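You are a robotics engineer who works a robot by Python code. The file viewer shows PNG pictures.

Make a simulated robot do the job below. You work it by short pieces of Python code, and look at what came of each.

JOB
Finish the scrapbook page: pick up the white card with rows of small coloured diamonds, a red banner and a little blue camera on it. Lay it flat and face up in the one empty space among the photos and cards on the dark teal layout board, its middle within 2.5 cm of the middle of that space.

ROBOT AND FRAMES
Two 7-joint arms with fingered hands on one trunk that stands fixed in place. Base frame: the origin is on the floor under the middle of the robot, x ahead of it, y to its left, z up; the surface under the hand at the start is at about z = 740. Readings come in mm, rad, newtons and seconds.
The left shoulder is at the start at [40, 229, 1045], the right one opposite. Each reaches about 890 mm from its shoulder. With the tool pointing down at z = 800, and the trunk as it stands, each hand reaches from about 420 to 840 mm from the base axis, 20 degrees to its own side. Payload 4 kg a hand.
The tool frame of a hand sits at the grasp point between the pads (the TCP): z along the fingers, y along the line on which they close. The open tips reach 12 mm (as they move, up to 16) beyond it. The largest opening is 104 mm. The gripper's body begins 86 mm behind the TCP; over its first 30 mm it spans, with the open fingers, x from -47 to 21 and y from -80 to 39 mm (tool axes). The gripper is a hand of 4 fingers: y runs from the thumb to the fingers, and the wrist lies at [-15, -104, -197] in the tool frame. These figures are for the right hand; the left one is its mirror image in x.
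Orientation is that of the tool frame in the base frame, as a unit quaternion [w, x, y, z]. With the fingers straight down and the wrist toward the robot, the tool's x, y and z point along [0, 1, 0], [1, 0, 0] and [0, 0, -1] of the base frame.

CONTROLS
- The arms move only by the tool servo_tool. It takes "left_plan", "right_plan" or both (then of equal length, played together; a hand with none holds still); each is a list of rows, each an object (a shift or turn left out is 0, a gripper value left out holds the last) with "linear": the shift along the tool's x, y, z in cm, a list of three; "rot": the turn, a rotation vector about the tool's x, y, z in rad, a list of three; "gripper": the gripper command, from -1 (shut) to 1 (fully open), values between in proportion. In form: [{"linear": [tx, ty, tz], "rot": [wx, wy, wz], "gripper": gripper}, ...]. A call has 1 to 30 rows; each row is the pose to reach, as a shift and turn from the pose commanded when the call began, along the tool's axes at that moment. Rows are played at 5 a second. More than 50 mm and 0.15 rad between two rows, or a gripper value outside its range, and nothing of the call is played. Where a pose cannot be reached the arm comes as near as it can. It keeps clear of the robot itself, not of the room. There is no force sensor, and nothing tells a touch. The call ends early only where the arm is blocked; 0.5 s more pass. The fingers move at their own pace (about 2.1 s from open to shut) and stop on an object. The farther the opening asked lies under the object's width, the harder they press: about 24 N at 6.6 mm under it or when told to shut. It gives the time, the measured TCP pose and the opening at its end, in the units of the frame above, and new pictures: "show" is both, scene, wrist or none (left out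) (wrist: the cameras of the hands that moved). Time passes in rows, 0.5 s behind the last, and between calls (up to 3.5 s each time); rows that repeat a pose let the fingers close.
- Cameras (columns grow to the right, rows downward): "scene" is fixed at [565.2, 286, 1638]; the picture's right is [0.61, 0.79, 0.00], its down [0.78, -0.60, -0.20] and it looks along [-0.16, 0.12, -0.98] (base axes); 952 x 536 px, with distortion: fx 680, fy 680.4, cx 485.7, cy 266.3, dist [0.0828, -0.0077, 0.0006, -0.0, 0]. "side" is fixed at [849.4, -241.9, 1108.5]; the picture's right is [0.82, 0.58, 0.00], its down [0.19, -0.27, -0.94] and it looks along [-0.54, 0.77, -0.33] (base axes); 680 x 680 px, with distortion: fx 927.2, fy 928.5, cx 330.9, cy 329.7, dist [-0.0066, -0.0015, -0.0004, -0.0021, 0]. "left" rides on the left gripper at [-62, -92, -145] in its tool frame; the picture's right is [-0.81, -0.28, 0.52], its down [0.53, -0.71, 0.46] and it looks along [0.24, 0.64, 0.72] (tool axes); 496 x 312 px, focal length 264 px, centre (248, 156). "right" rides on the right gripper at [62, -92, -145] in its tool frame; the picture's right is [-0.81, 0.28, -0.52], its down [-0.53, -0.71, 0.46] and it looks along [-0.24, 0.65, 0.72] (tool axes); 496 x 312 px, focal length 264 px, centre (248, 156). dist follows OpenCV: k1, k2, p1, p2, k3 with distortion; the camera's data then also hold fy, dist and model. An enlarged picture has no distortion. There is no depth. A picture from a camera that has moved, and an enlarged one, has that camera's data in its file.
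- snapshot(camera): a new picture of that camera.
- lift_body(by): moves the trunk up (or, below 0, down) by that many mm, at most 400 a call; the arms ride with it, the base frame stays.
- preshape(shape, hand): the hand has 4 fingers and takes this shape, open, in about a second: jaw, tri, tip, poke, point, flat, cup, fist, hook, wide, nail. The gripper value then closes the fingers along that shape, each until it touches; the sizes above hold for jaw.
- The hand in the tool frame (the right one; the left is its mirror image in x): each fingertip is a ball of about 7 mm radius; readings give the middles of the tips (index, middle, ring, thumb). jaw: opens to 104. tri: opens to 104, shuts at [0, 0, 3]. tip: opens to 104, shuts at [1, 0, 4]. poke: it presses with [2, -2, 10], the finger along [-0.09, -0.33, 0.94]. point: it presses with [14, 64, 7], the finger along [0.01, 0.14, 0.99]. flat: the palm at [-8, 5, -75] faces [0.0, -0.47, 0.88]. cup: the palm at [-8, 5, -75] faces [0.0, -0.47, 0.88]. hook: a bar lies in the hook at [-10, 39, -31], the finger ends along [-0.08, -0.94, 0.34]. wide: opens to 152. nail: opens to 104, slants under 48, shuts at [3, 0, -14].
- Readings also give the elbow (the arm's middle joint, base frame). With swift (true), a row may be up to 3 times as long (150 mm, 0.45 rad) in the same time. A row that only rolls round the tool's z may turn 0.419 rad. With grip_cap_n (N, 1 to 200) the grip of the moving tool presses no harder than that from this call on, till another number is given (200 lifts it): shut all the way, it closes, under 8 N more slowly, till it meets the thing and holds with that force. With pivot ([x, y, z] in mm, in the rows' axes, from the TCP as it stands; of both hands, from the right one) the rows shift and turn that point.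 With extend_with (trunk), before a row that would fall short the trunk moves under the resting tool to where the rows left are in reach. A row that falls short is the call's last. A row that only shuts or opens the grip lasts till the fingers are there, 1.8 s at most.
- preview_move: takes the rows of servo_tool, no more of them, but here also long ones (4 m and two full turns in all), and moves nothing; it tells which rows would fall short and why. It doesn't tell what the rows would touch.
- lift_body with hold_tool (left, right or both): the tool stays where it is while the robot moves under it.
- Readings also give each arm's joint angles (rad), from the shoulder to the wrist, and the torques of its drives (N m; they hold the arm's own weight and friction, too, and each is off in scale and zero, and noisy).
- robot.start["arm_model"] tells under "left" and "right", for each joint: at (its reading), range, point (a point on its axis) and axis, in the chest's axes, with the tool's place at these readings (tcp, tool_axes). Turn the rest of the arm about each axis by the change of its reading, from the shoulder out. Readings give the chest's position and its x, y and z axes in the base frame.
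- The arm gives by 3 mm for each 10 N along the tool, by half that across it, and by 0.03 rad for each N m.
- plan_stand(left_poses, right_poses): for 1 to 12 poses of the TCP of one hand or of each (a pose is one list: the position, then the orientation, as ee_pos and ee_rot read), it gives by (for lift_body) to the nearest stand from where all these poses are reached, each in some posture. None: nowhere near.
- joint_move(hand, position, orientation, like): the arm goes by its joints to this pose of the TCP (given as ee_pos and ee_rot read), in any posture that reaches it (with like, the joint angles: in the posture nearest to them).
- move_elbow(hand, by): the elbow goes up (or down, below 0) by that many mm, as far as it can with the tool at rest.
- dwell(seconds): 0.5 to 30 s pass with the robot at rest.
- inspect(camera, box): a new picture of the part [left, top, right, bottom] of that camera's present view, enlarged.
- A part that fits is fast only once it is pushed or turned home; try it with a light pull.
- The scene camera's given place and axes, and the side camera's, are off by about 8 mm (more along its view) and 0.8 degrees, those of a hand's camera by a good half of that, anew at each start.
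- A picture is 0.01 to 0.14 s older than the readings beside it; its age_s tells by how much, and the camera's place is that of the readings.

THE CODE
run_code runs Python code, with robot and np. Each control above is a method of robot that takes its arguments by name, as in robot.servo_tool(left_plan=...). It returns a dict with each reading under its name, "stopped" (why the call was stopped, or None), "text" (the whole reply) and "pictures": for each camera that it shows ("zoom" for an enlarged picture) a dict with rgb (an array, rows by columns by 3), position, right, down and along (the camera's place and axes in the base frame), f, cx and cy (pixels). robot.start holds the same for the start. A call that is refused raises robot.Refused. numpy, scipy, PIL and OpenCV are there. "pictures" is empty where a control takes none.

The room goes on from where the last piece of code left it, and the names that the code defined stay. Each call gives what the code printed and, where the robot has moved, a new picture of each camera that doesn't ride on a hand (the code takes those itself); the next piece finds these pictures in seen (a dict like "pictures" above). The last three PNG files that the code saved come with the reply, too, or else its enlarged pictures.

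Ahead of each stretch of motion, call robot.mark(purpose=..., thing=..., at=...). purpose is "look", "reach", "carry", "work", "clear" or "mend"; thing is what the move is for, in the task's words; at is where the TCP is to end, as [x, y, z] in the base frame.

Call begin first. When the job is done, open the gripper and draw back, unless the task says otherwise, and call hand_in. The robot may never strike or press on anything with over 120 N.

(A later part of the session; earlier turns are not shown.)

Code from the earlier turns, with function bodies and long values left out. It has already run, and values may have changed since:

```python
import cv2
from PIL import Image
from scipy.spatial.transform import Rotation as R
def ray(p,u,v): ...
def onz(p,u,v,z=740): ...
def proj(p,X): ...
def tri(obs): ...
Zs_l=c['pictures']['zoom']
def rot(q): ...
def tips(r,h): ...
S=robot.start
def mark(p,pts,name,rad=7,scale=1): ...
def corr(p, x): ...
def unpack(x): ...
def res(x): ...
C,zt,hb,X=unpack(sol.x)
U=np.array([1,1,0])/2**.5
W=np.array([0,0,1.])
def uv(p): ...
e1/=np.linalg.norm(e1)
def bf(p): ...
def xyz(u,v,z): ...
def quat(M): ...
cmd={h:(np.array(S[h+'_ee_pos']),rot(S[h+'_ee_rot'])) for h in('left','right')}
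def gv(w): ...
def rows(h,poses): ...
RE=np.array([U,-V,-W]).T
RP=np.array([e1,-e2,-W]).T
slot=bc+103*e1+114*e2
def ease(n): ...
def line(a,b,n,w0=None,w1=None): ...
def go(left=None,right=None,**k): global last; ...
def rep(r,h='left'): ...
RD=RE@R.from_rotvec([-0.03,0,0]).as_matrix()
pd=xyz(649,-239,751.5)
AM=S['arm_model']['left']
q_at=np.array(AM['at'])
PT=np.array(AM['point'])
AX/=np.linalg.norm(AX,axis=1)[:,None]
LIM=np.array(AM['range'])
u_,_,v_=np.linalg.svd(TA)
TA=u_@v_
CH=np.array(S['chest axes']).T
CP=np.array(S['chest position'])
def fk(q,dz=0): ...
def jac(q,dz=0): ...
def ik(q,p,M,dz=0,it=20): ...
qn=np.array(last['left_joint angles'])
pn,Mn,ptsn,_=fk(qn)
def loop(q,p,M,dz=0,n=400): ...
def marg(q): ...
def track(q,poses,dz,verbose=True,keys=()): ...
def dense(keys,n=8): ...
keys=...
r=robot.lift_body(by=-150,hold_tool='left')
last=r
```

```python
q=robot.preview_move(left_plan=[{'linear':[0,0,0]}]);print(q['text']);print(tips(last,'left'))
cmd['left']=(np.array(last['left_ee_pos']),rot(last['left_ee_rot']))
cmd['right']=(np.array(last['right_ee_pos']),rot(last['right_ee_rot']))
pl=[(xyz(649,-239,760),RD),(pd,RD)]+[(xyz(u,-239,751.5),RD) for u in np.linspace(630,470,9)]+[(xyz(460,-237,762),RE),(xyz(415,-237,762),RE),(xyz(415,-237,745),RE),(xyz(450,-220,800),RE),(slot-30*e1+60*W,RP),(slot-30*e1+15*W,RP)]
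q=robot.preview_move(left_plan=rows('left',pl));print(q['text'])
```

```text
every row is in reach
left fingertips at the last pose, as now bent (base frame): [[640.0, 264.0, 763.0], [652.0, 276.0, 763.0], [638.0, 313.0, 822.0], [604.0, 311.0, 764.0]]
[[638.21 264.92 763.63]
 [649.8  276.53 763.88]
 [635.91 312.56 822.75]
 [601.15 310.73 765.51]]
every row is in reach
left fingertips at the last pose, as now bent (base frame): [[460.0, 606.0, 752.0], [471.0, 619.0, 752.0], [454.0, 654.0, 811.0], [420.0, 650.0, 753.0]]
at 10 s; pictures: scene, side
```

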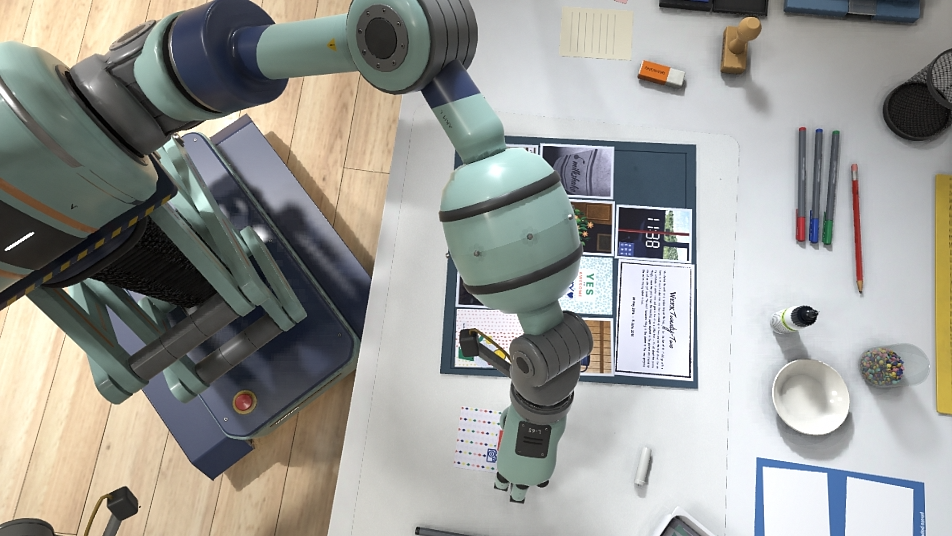

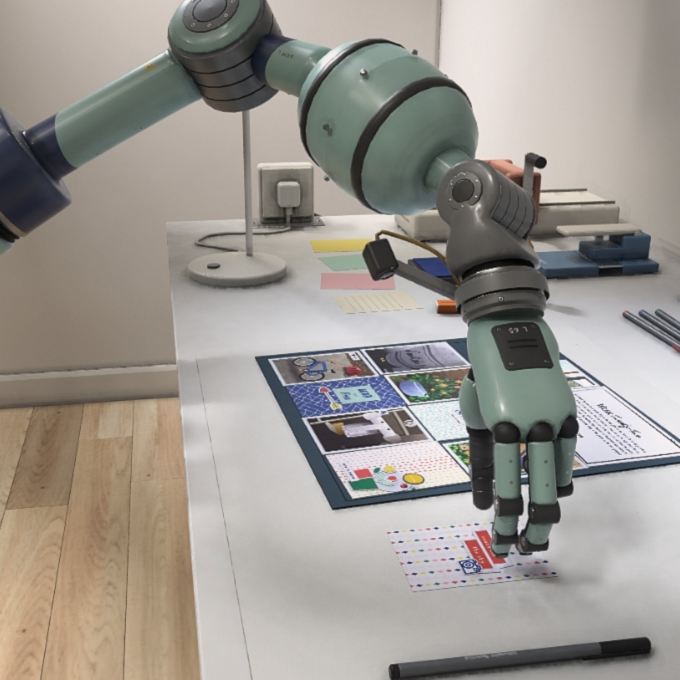

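```python
cmd['left']=(np.array(last['left_ee_pos'])+np.array([1.8,-.6,-.5]),RE)
pd=xyz(649,-239,751.5)
r=go(left=[(xyz(649,-238.5,761),RD,None),(xyz(649,-239,755.5),RD,None),(xyz(649,-239,752.8),RD,None),(pd,RD,None)])
b=robot.inspect(camera='side',box=[420,470,560,610]);Zs4=b['pictures']['zoom']
mark(corr(Zs4,C['side']),tips(r,'left'),'b.png')
a=robot.inspect(camera='left',box=[200,110,440,290]);Zl4=a['pictures']['zoom']
im=mark(corr(Zl4,C['left']),[X[n] for n in 'ABCD']+list(tips(r,'left')),None,rad=1,scale=2);Image.fromarray(im).save('a.png')
```

```text
stopped None t 11.4
tcp uv [ 649.83 -239.14  754.5 ] err [ 0.83 -0.14  3.  ] roterr deg [ 0.08  0.07 -0.03] w 44.7
tips tool [[-7.4, 28.5, 4.5], [9.0, 28.5, 4.2], [24.5, -7.0, -54.6], [0.8, -31.1, 2.7]]
tips uv [array([ 642.45, -267.76,  750.81]), array([ 658.85, -267.75,  751.13]), array([ 674.27, -230.57,  808.91]), array([ 650.62, -208.13,  750.91])]
elbow [255.5, 453.0, 1047.3] q [-0.853, 2.384, 0.562, 1.459, 2.625, -0.639, -0.75] tq [15.43, 6.77, 5.39, -4.38, 0.28, 0.18, 0.05] chest [12.3, 0.2, 895.3]
at 11 s; pictures: scene, side, b.png, a.png
```

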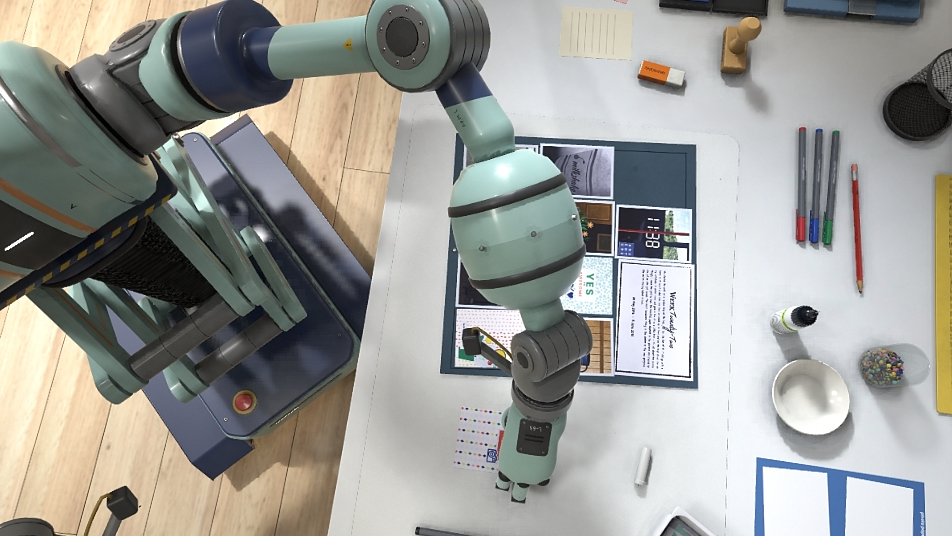

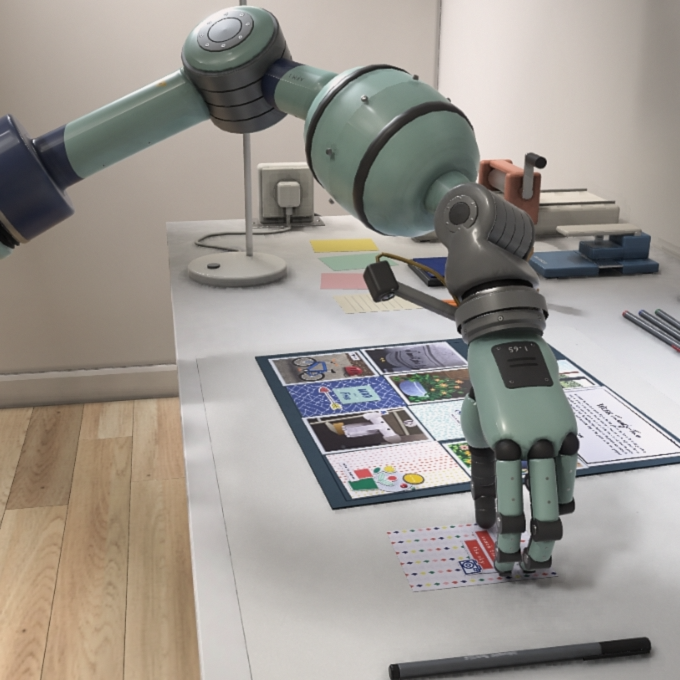

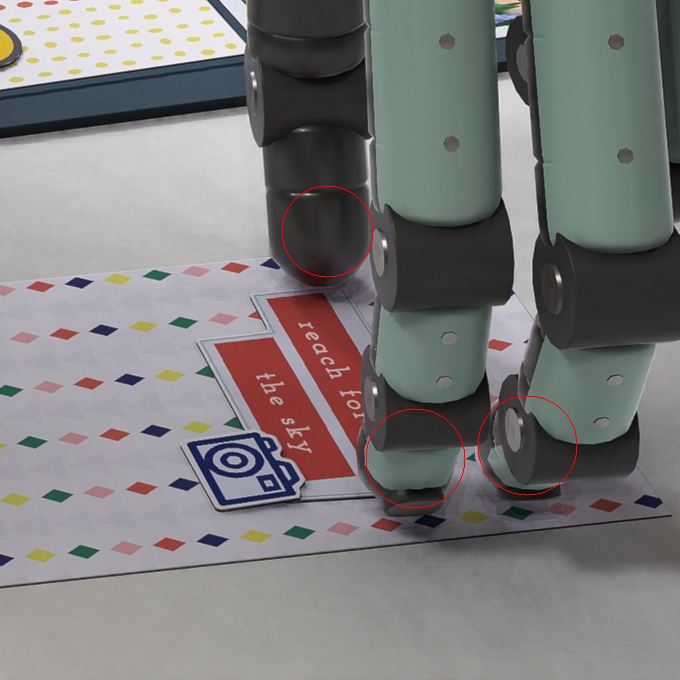

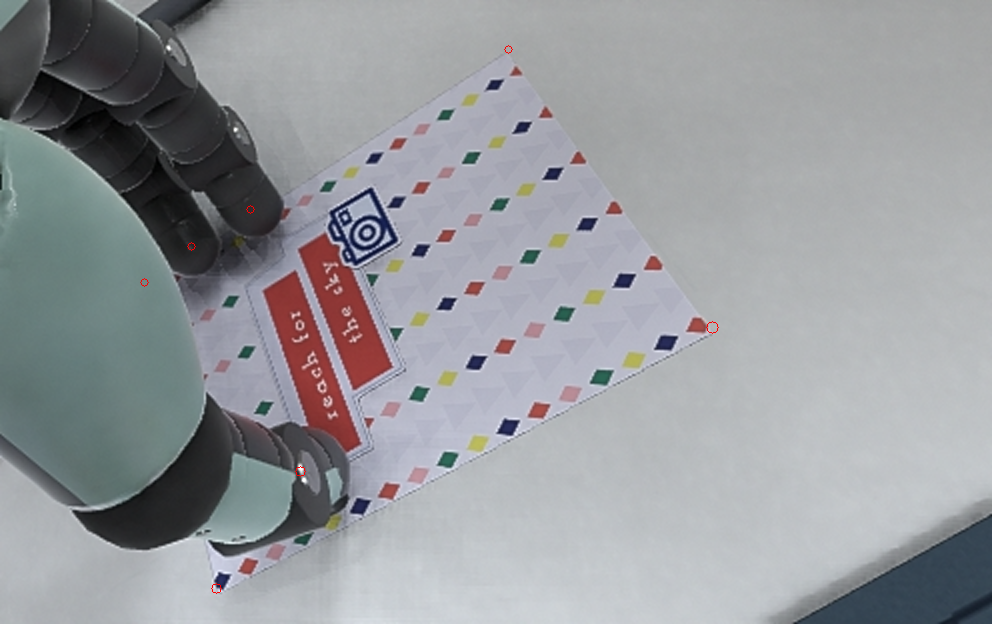

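```python
import re
def cmd_est(r,h='left',n=12):
    # commanded pose from previews of tiny shifts (nothing moves)
    rng=np.random.default_rng(0);out=[];M=cmd[h][1];ft=np.array(r[h+'_fingertips'])
    for i in range(n):
        d=rng.uniform(-.5,.5,3)
        t=robot.preview_move(**{h+'_plan':[{'linear':[float(a) for a in d/10]}]})['text']
        A=np.array(eval(re.search(r'base frame\): (\[\[.*\]\])',t).group(1)))
        out.append((A-(ft+d)@M.T).mean(0))
    return np.mean(out,0)
ce=cmd_est(last);print(uv(ce),uv(cmd['left'][0]))
b=robot.inspect(camera='side',box=[460,490,573,603]);Zs4=b['pictures']['zoom']
Image.fromarray(Zs4['rgb']).resize((1360,1360),Image.LANCZOS).save('b.png')
a=robot.inspect(camera='left',box=[230,150,340,220]);Zl4=a['pictures']['zoom']
Image.fromarray(Zl4['rgb']).resize((992,624),Image.LANCZOS).save('a.png')
```

```text
[ 648.8  -238.91  750.79] [ 649.  -239.   751.5]
at 11 s; pictures: scene, side, b.png, a.png
```

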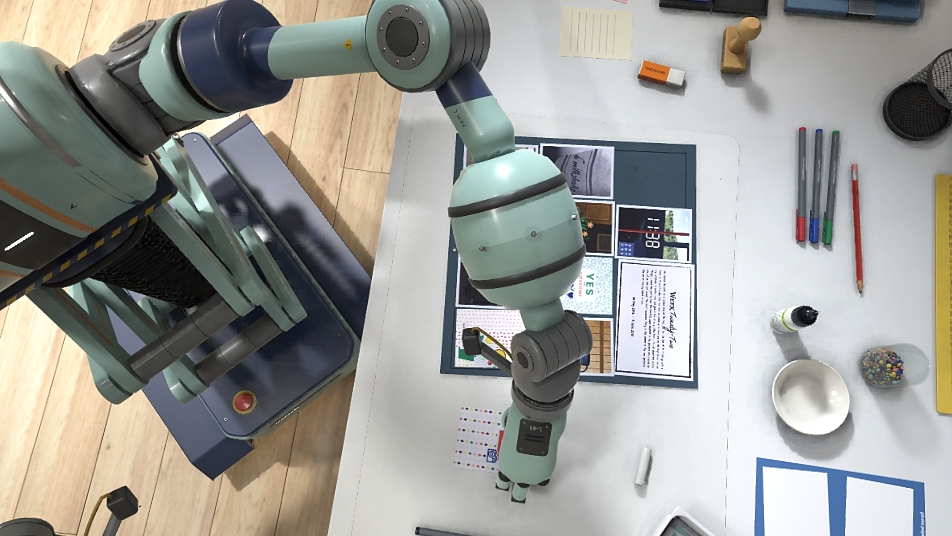

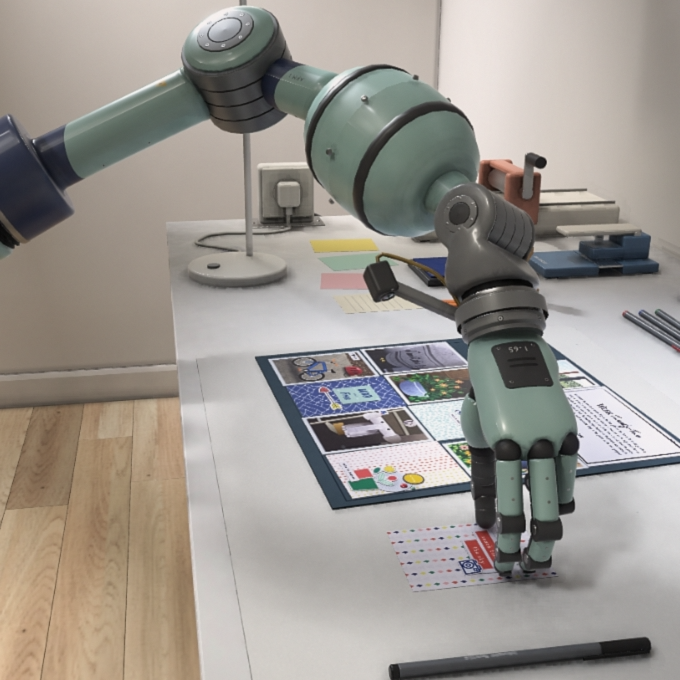

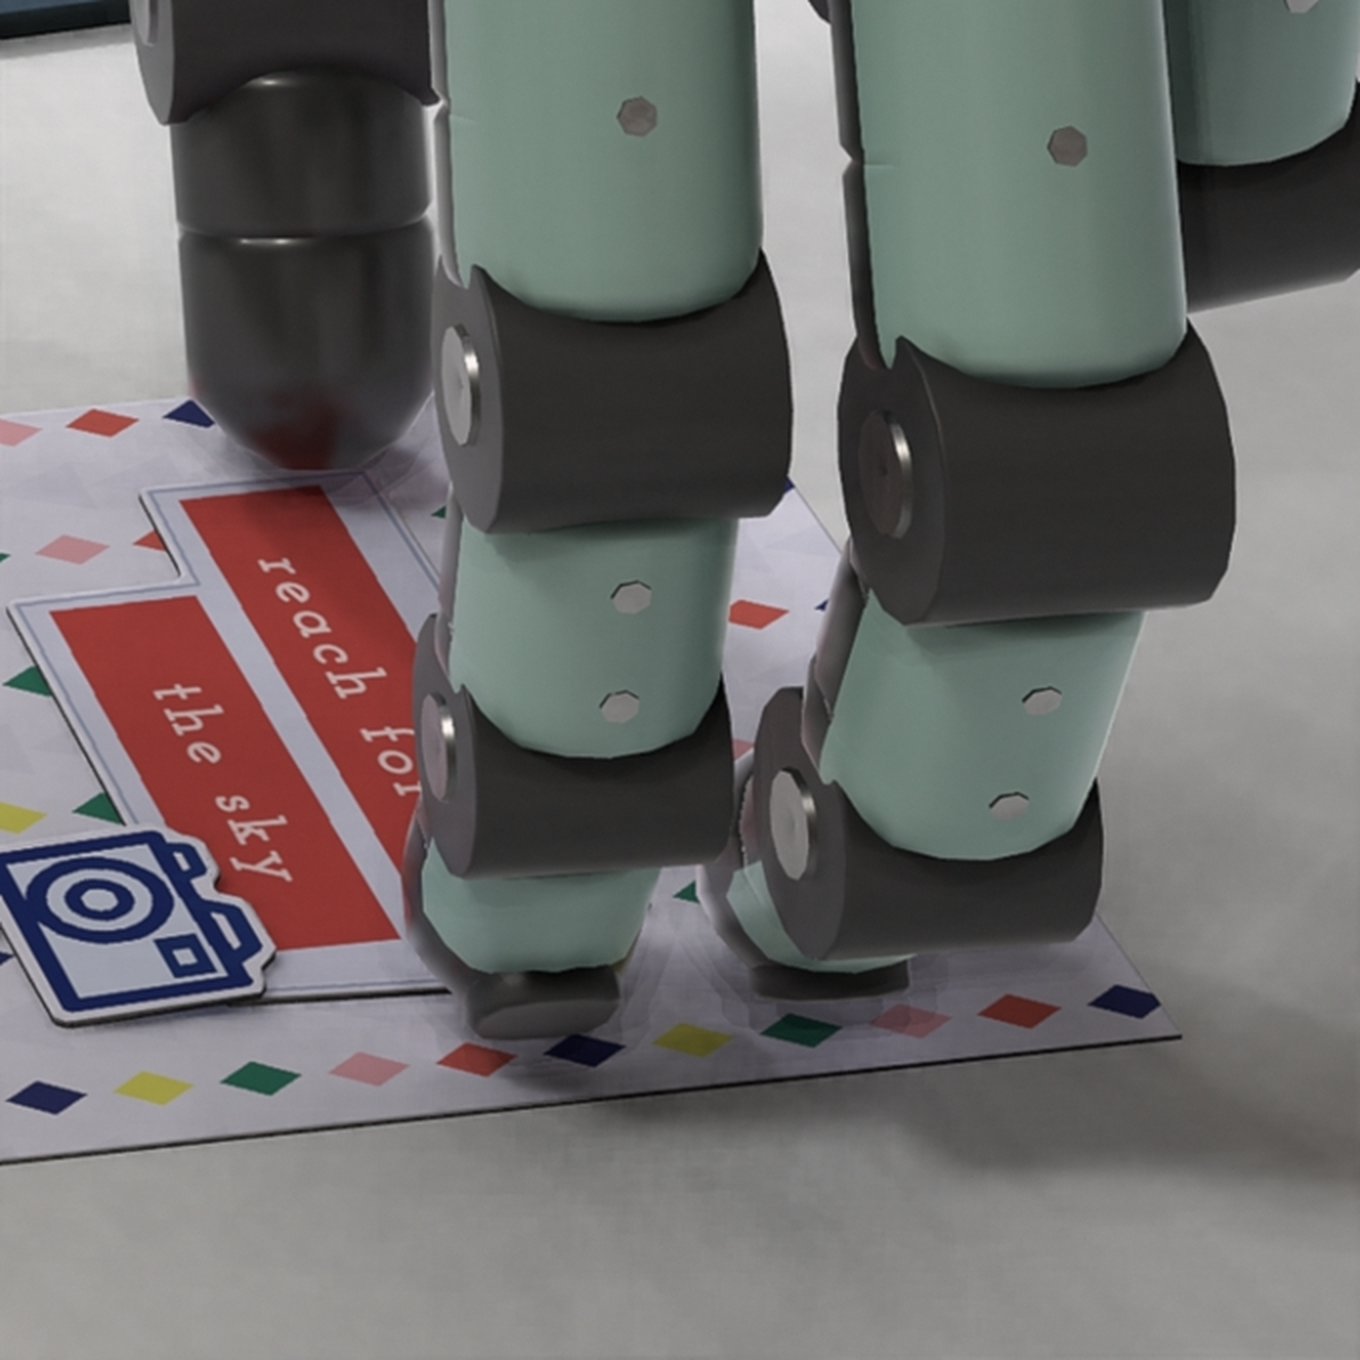

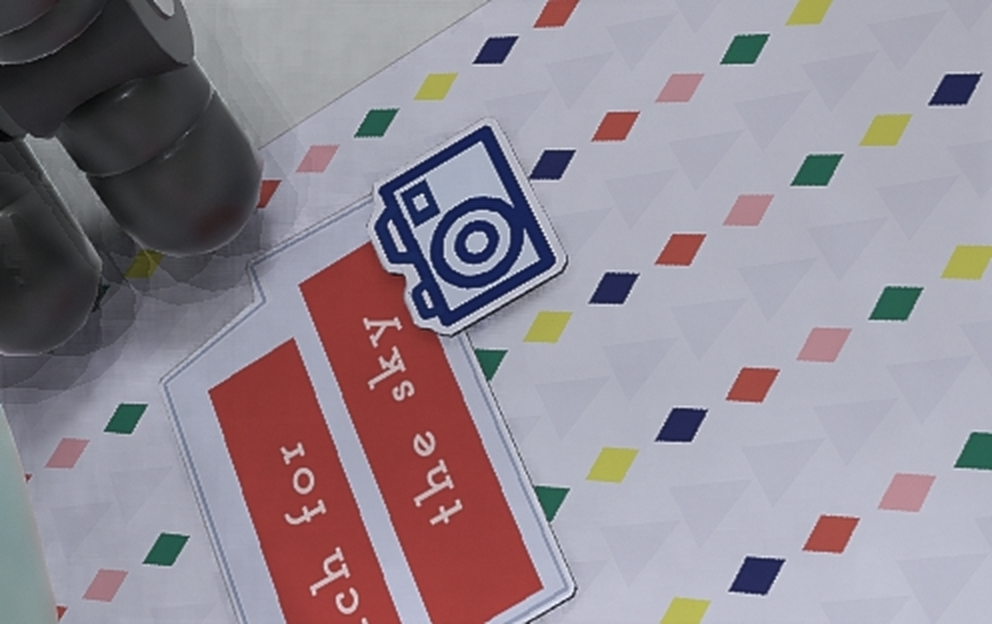

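```python
cmd['left']=(ce,cmd['left'][1])
robot.mark(purpose='work',thing='white card: slide it to the table edge to pick it up',at=[float(a) for a in xyz(470,-239,754)])
RD=RE@R.from_rotvec([-0.022,0,0]).as_matrix()
r=go(left=line(cmd['left'],(xyz(600,-239,750.8),RD),6))
a=robot.inspect(camera='left',box=[200,110,440,290]);Zl4=a['pictures']['zoom']
d=np.array(r['left_ee_pos'])-xyz(649.83,-239.14,754.5);d[2]=0
im=mark(corr(Zl4,C['left']),[X[n]+d for n in 'ABCD']+list(tips(r,'left')),None,rad=1,scale=2);Image.fromarray(im).save('a.png')
```

```text
stopped None t 13.1
tcp uv [ 600.55 -238.79  754.8 ] err [0.55 0.21 4.  ] roterr deg [ 0.01 -0.27  0.07] w 44.2
tips tool [[-7.4, 28.5, 4.5], [9.0, 28.5, 4.2], [24.5, -7.0, -54.6], [-0.6, -30.0, 3.4]]
tips uv [array([ 593.09, -267.37,  750.96]), array([ 609.49, -267.39,  751.18]), array([ 625.31, -230.63,  809.12]), array([ 599.97, -208.87,  750.75])]
elbow [237.7, 466.6, 1051.1] q [-0.81, 2.332, 0.618, 1.648, 2.384, -0.595, -0.49] tq [13.63, 6.11, 6.28, -2.84, 0.41, 0.21, 0.08] chest [11.6, -0.3, 893.8]
at 13 s; pictures: scene, side, a.png
```

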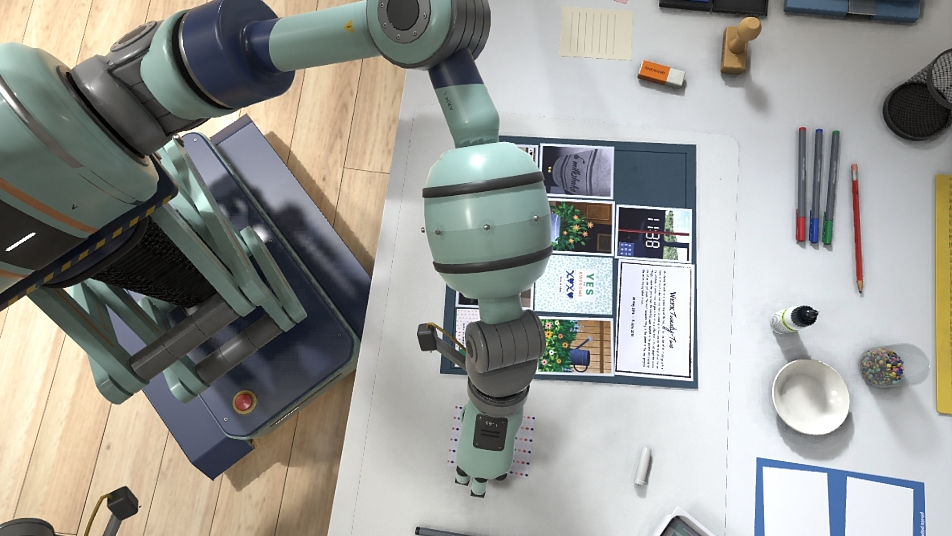

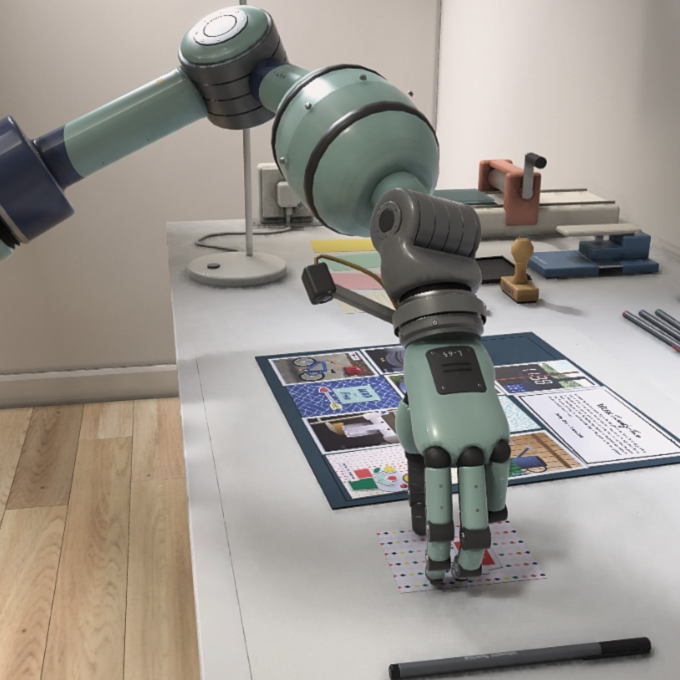

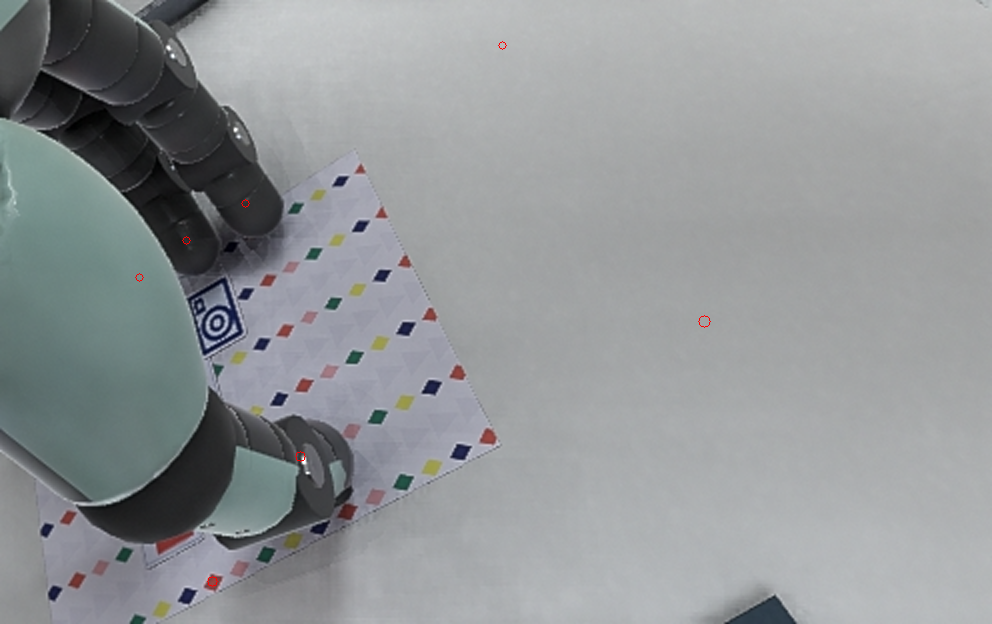

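```python
b=robot.inspect(camera='side',box=[385,495,498,608]);Zs4=b['pictures']['zoom']
Image.fromarray(Zs4['rgb']).resize((1360,1360),Image.LANCZOS).save('b.png')
a=robot.inspect(camera='left',box=[230,150,370,290]);Zl5=a['pictures']['zoom']
Image.fromarray(Zl5['rgb']).resize((1488,936),Image.LANCZOS).save('a.png')
Zq=corr(Zl4,C['left'])
print(uv(onz(Zq,356.5/2,150/2,zt+.4)),uv(onz(Zq,501/2,446/2,zt+.4)))
qn=np.array(last['left_joint angles'])
p,M,pts,axs=fk(qn,-150)
Jv=np.cross(axs,p-pts)/1000
print('torque change for 10 N up',-Jv@(10*W),'for 5N along +u',-Jv@(5*U))
for i in range(3):
    s=robot.snapshot(camera='left');print(s.keys()) if i==0 else None
```

```text
[ 566.6  -270.41  741.76] [ 567.16 -196.67  741.76]
torque change for 10 N up [-5.43 -0.19 -3.8   1.88 -0.42 -0.92 -0.09] for 5N along +u [-0.47  1.    0.76  2.22  0.69 -0.51  0.18]
dict_keys(['stopped', 'text', 'taken', 'pictures'])
at 13 s; pictures: b.png, a.png
```

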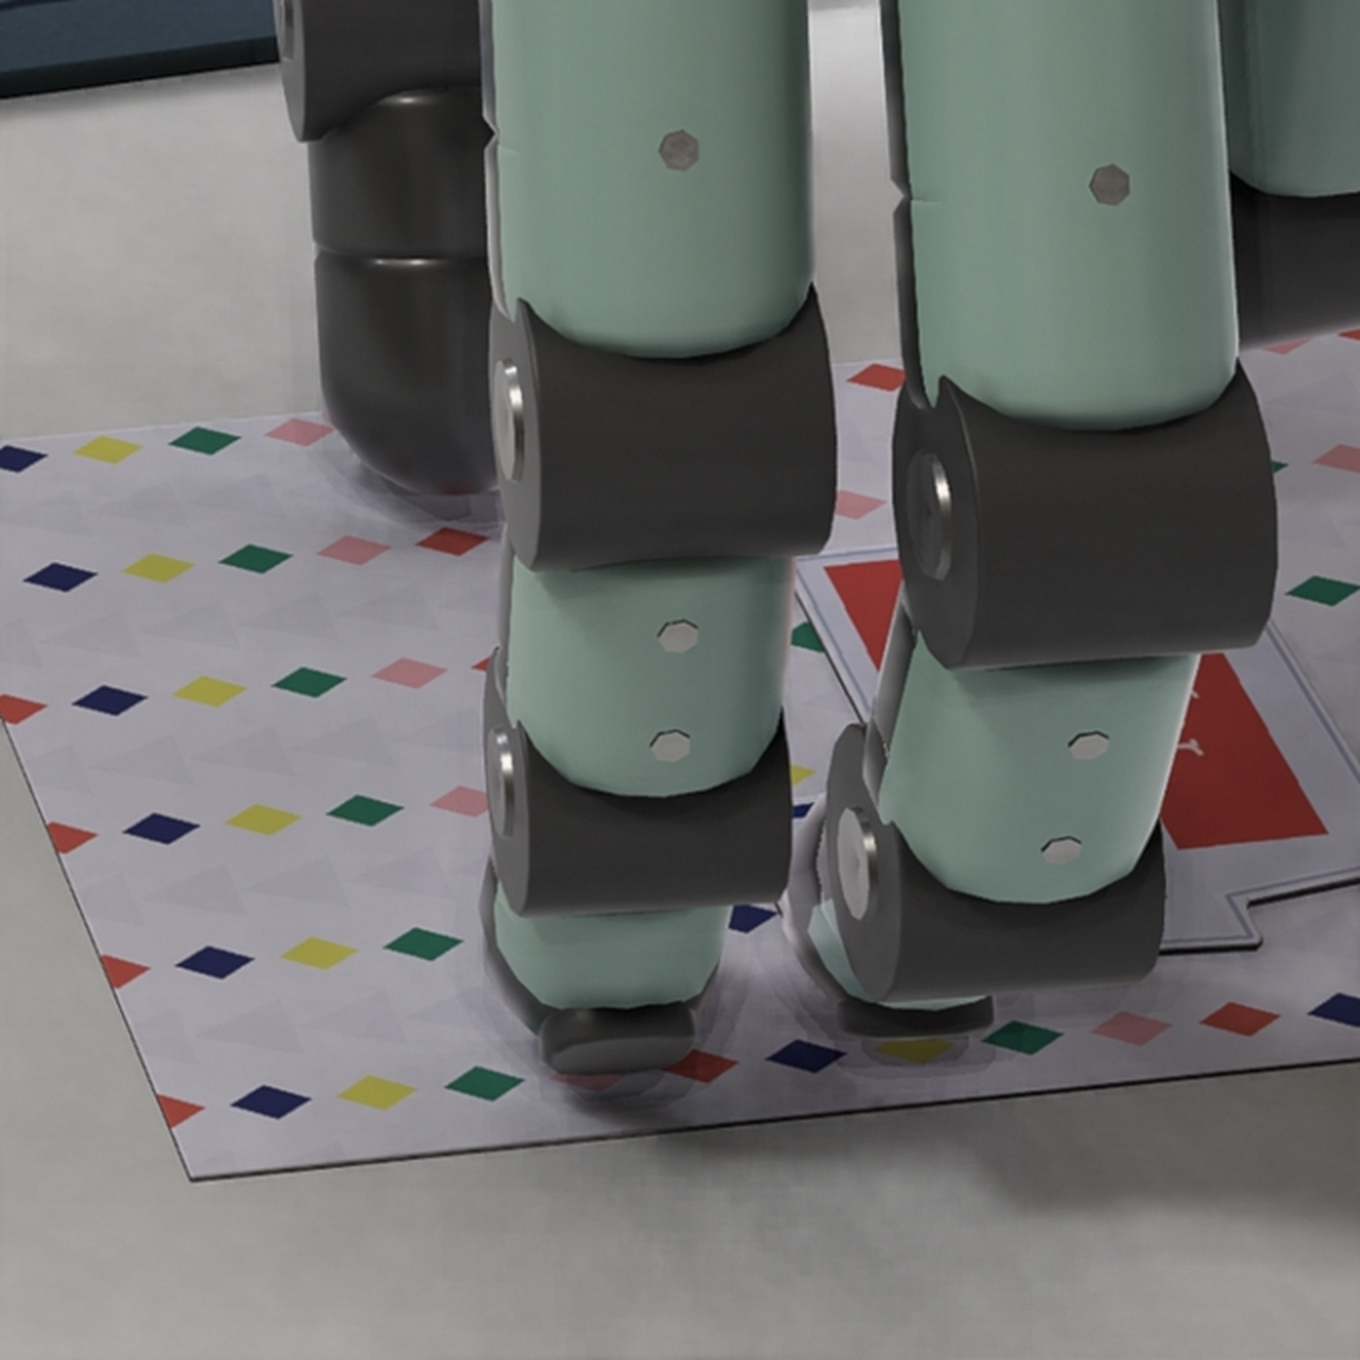

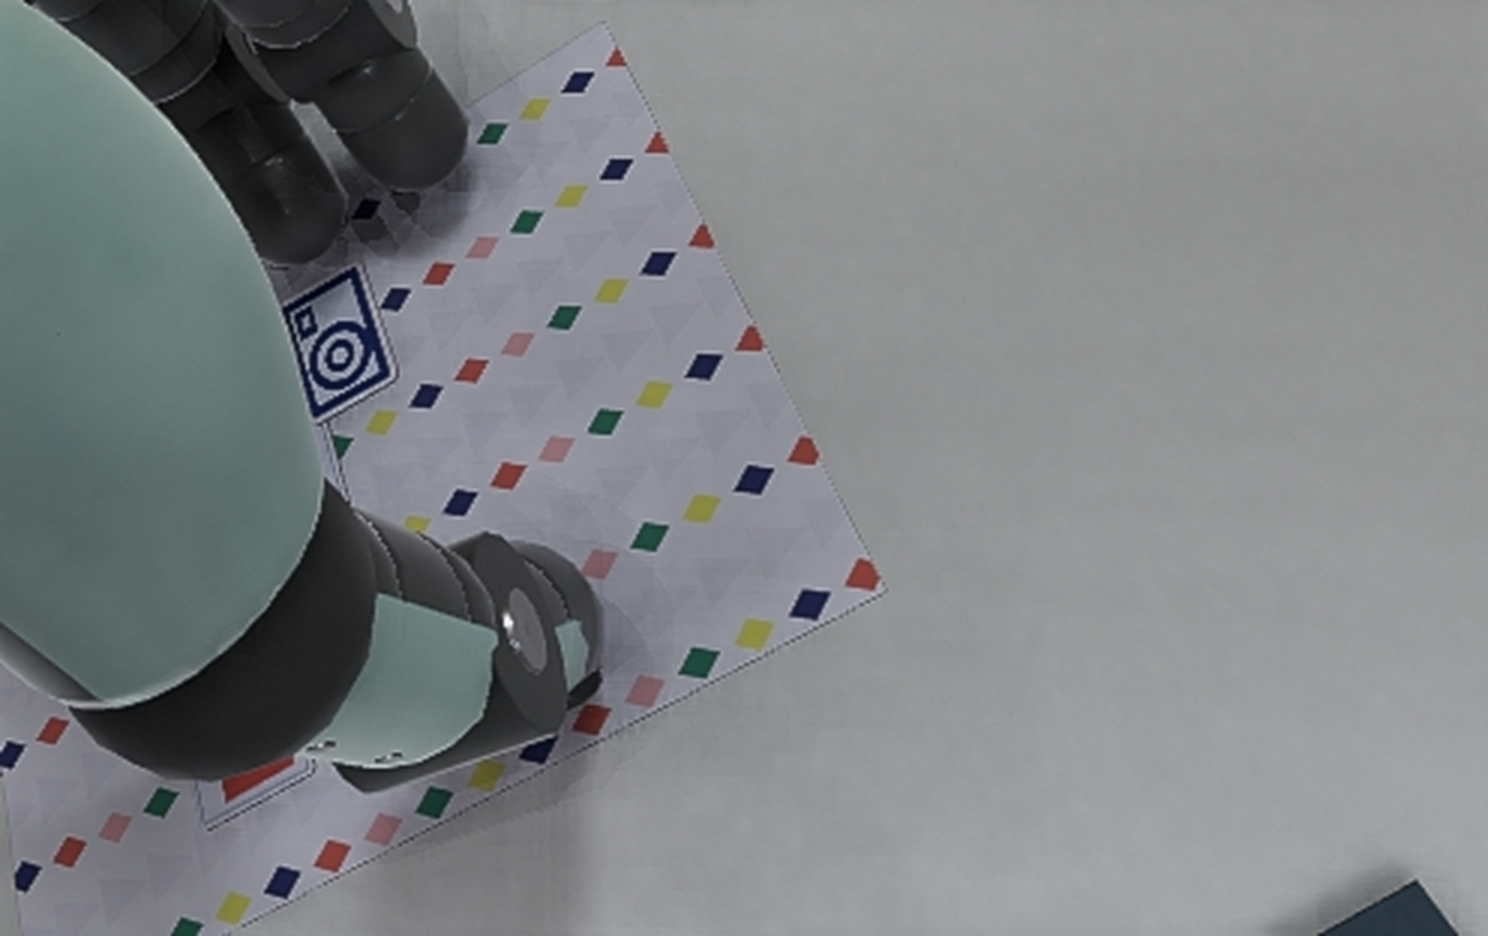

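```python
RT=RE@R.from_rotvec([-0.11,0,0]).as_matrix()
th=np.array([0,-30.5,3.1])
def thumb_at(u,v,z,M=RT): return (xyz(u,v,z)-M@th,M,None)
RM=RE@R.from_rotvec([-0.06,0,0]).as_matrix()
plan=[thumb_at(601,-210,755,RM),thumb_at(614,-220,758),thumb_at(629,-232,756),thumb_at(633,-234.5,751),thumb_at(633,-234.5,747.5),thumb_at(633,-234.5,746.2)]
a_=thumb_at(633,-234.5,746.2);b_=thumb_at(590,-234.5,746.2)
plan+=line(a_,b_,5)
full=plan+[thumb_at(u,-234.5,746.2) for u in (560,530,500,463)]
q=robot.preview_move(left_plan=rows('left',full));print(q['text'])
if 'every row is in reach' in q['text']:
    robot.mark(purpose='mend',thing='white card: set the thumb pad on it, as the nails slipped',at=[float(a) for a in a_[0]])
    r=go(left=plan[:6]);r0=r
    robot.mark(purpose='work',thing='white card: slide it to the table edge to pick it up',at=[float(a) for a in full[-1][0]])
    r=go(left=plan[6:])
    a=robot.inspect(camera='left',box=[200,110,440,290]);Zl4=a['pictures']['zoom']
    d=np.array(r['left_ee_pos'])-np.array(r0['left_ee_pos'])+xyz(-10,2.5,0);d[2]=0
    im=mark(corr(Zl4,C['left']),[X[n]+d for n in 'ABCD']+list(tips(r,'left')),None,rad=1,scale=2);Image.fromarray(im).save('a.png')
```

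```text
every row is in reach
left fingertips at the last pose, as now bent (base frame): [[529.0, 114.0, 752.0], [541.0, 126.0, 752.0], [523.0, 168.0, 807.0], [493.0, 161.0, 746.0]]
stopped None t 14.7
tcp uv [ 633.5  -264.25  757.  ] err [0.5  0.23 4.37] roterr deg [ 0.21 -0.3   0.23] w 45.3
tips tool [[-7.4, 28.5, 4.5], [9.0, 28.5, 4.2], [24.5, -7.0, -54.6], [-0.4, -31.1, 3.8]]
tips uv [array([ 625.96, -293.03,  755.58]), array([ 642.36, -293.07,  755.8 ]), array([ 658.31, -251.61,  810.43]), array([ 633.2 , -233.72,  749.92])]
elbow [257.4, 466.2, 1021.6] q [-0.946, 2.325, 0.749, 1.494, 2.445, -0.607, -0.614] tq [14.59, 6.62, 5.37, -3.41, 0.16, 0.24, 0.04] chest [11.2, -0.4, 893.9]
stopped None t 16.2
tcp uv [ 591.07 -264.25  756.8 ] err [1.07 0.23 4.17] roterr deg [ 0.23 -0.04  0.24] w 44.0
tips tool [[-7.4, 28.5, 4.5], [9.0, 28.5, 4.2], [24.5, -7.0, -54.6], [-1.1, -28.6, 3.5]]
tips uv [array([ 583.55, -293.03,  755.34]), array([ 599.95, -293.07,  755.63]), array([ 615.64, -251.62,  810.35]), array([ 590.09, -236.17,  750.3 ])]
elbow [245.9, 465.0, 1042.2] q [-0.846, 2.335, 0.661, 1.667, 2.379, -0.501, -0.478] tq [12.57, 6.67, 5.54, -2.37, 0.39, -0.1, 0.08] chest [11.5, -0.4, 893.9]
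at 16 s; pictures: scene, side, a.png
```

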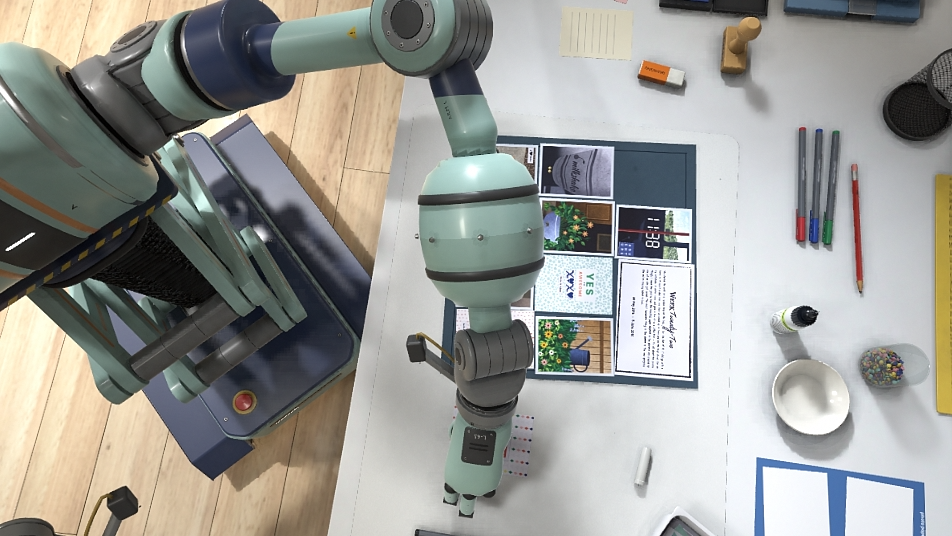

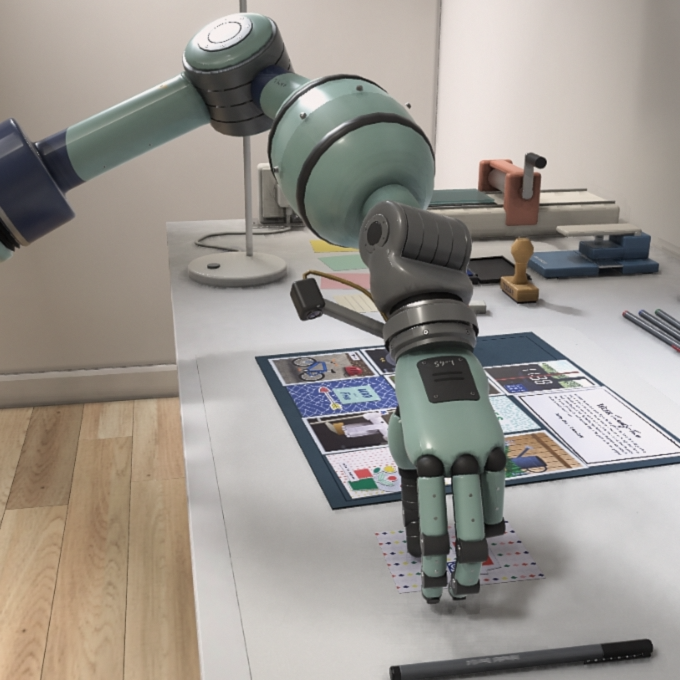

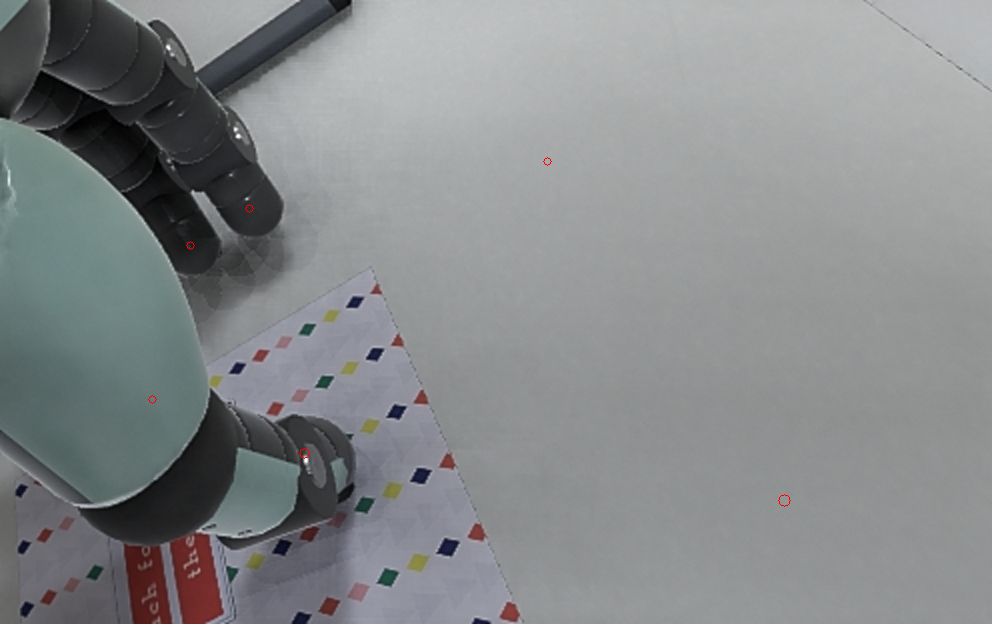

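```python
a=robot.inspect(camera='left',box=[245,205,328,268]);Zl5=a['pictures']['zoom']
Image.fromarray(Zl5['rgb']).resize((1488,936),Image.LANCZOS).save('a.png')
b=robot.inspect(camera='side',box=[365,500,478,613]);Zs4=b['pictures']['zoom']
Image.fromarray(Zs4['rgb']).resize((1360,1360),Image.LANCZOS).save('b.png')
Image.fromarray(np.hstack([cv2.resize(Zs_l['rgb'][380:580,40:240],None,fx=4,fy=4,interpolation=cv2.INTER_CUBIC),cv2.resize(Zs_l['rgb'][430:630,400:600],None,fx=4,fy=4,interpolation=cv2.INTER_CUBIC)])).save('c.png')
print(proj(corr(Zl5,C['left']),tips(last,'left')[3])*3,proj(corr(Zs4,C['side']),tips(last,'left')[3])*2,Zl5['f'],Zs4['f'])
```

```text
[418.72 528.54] [638.16 566.76] 1308.4 5559.6
at 16 s; pictures: a.png, b.png, c.png
```

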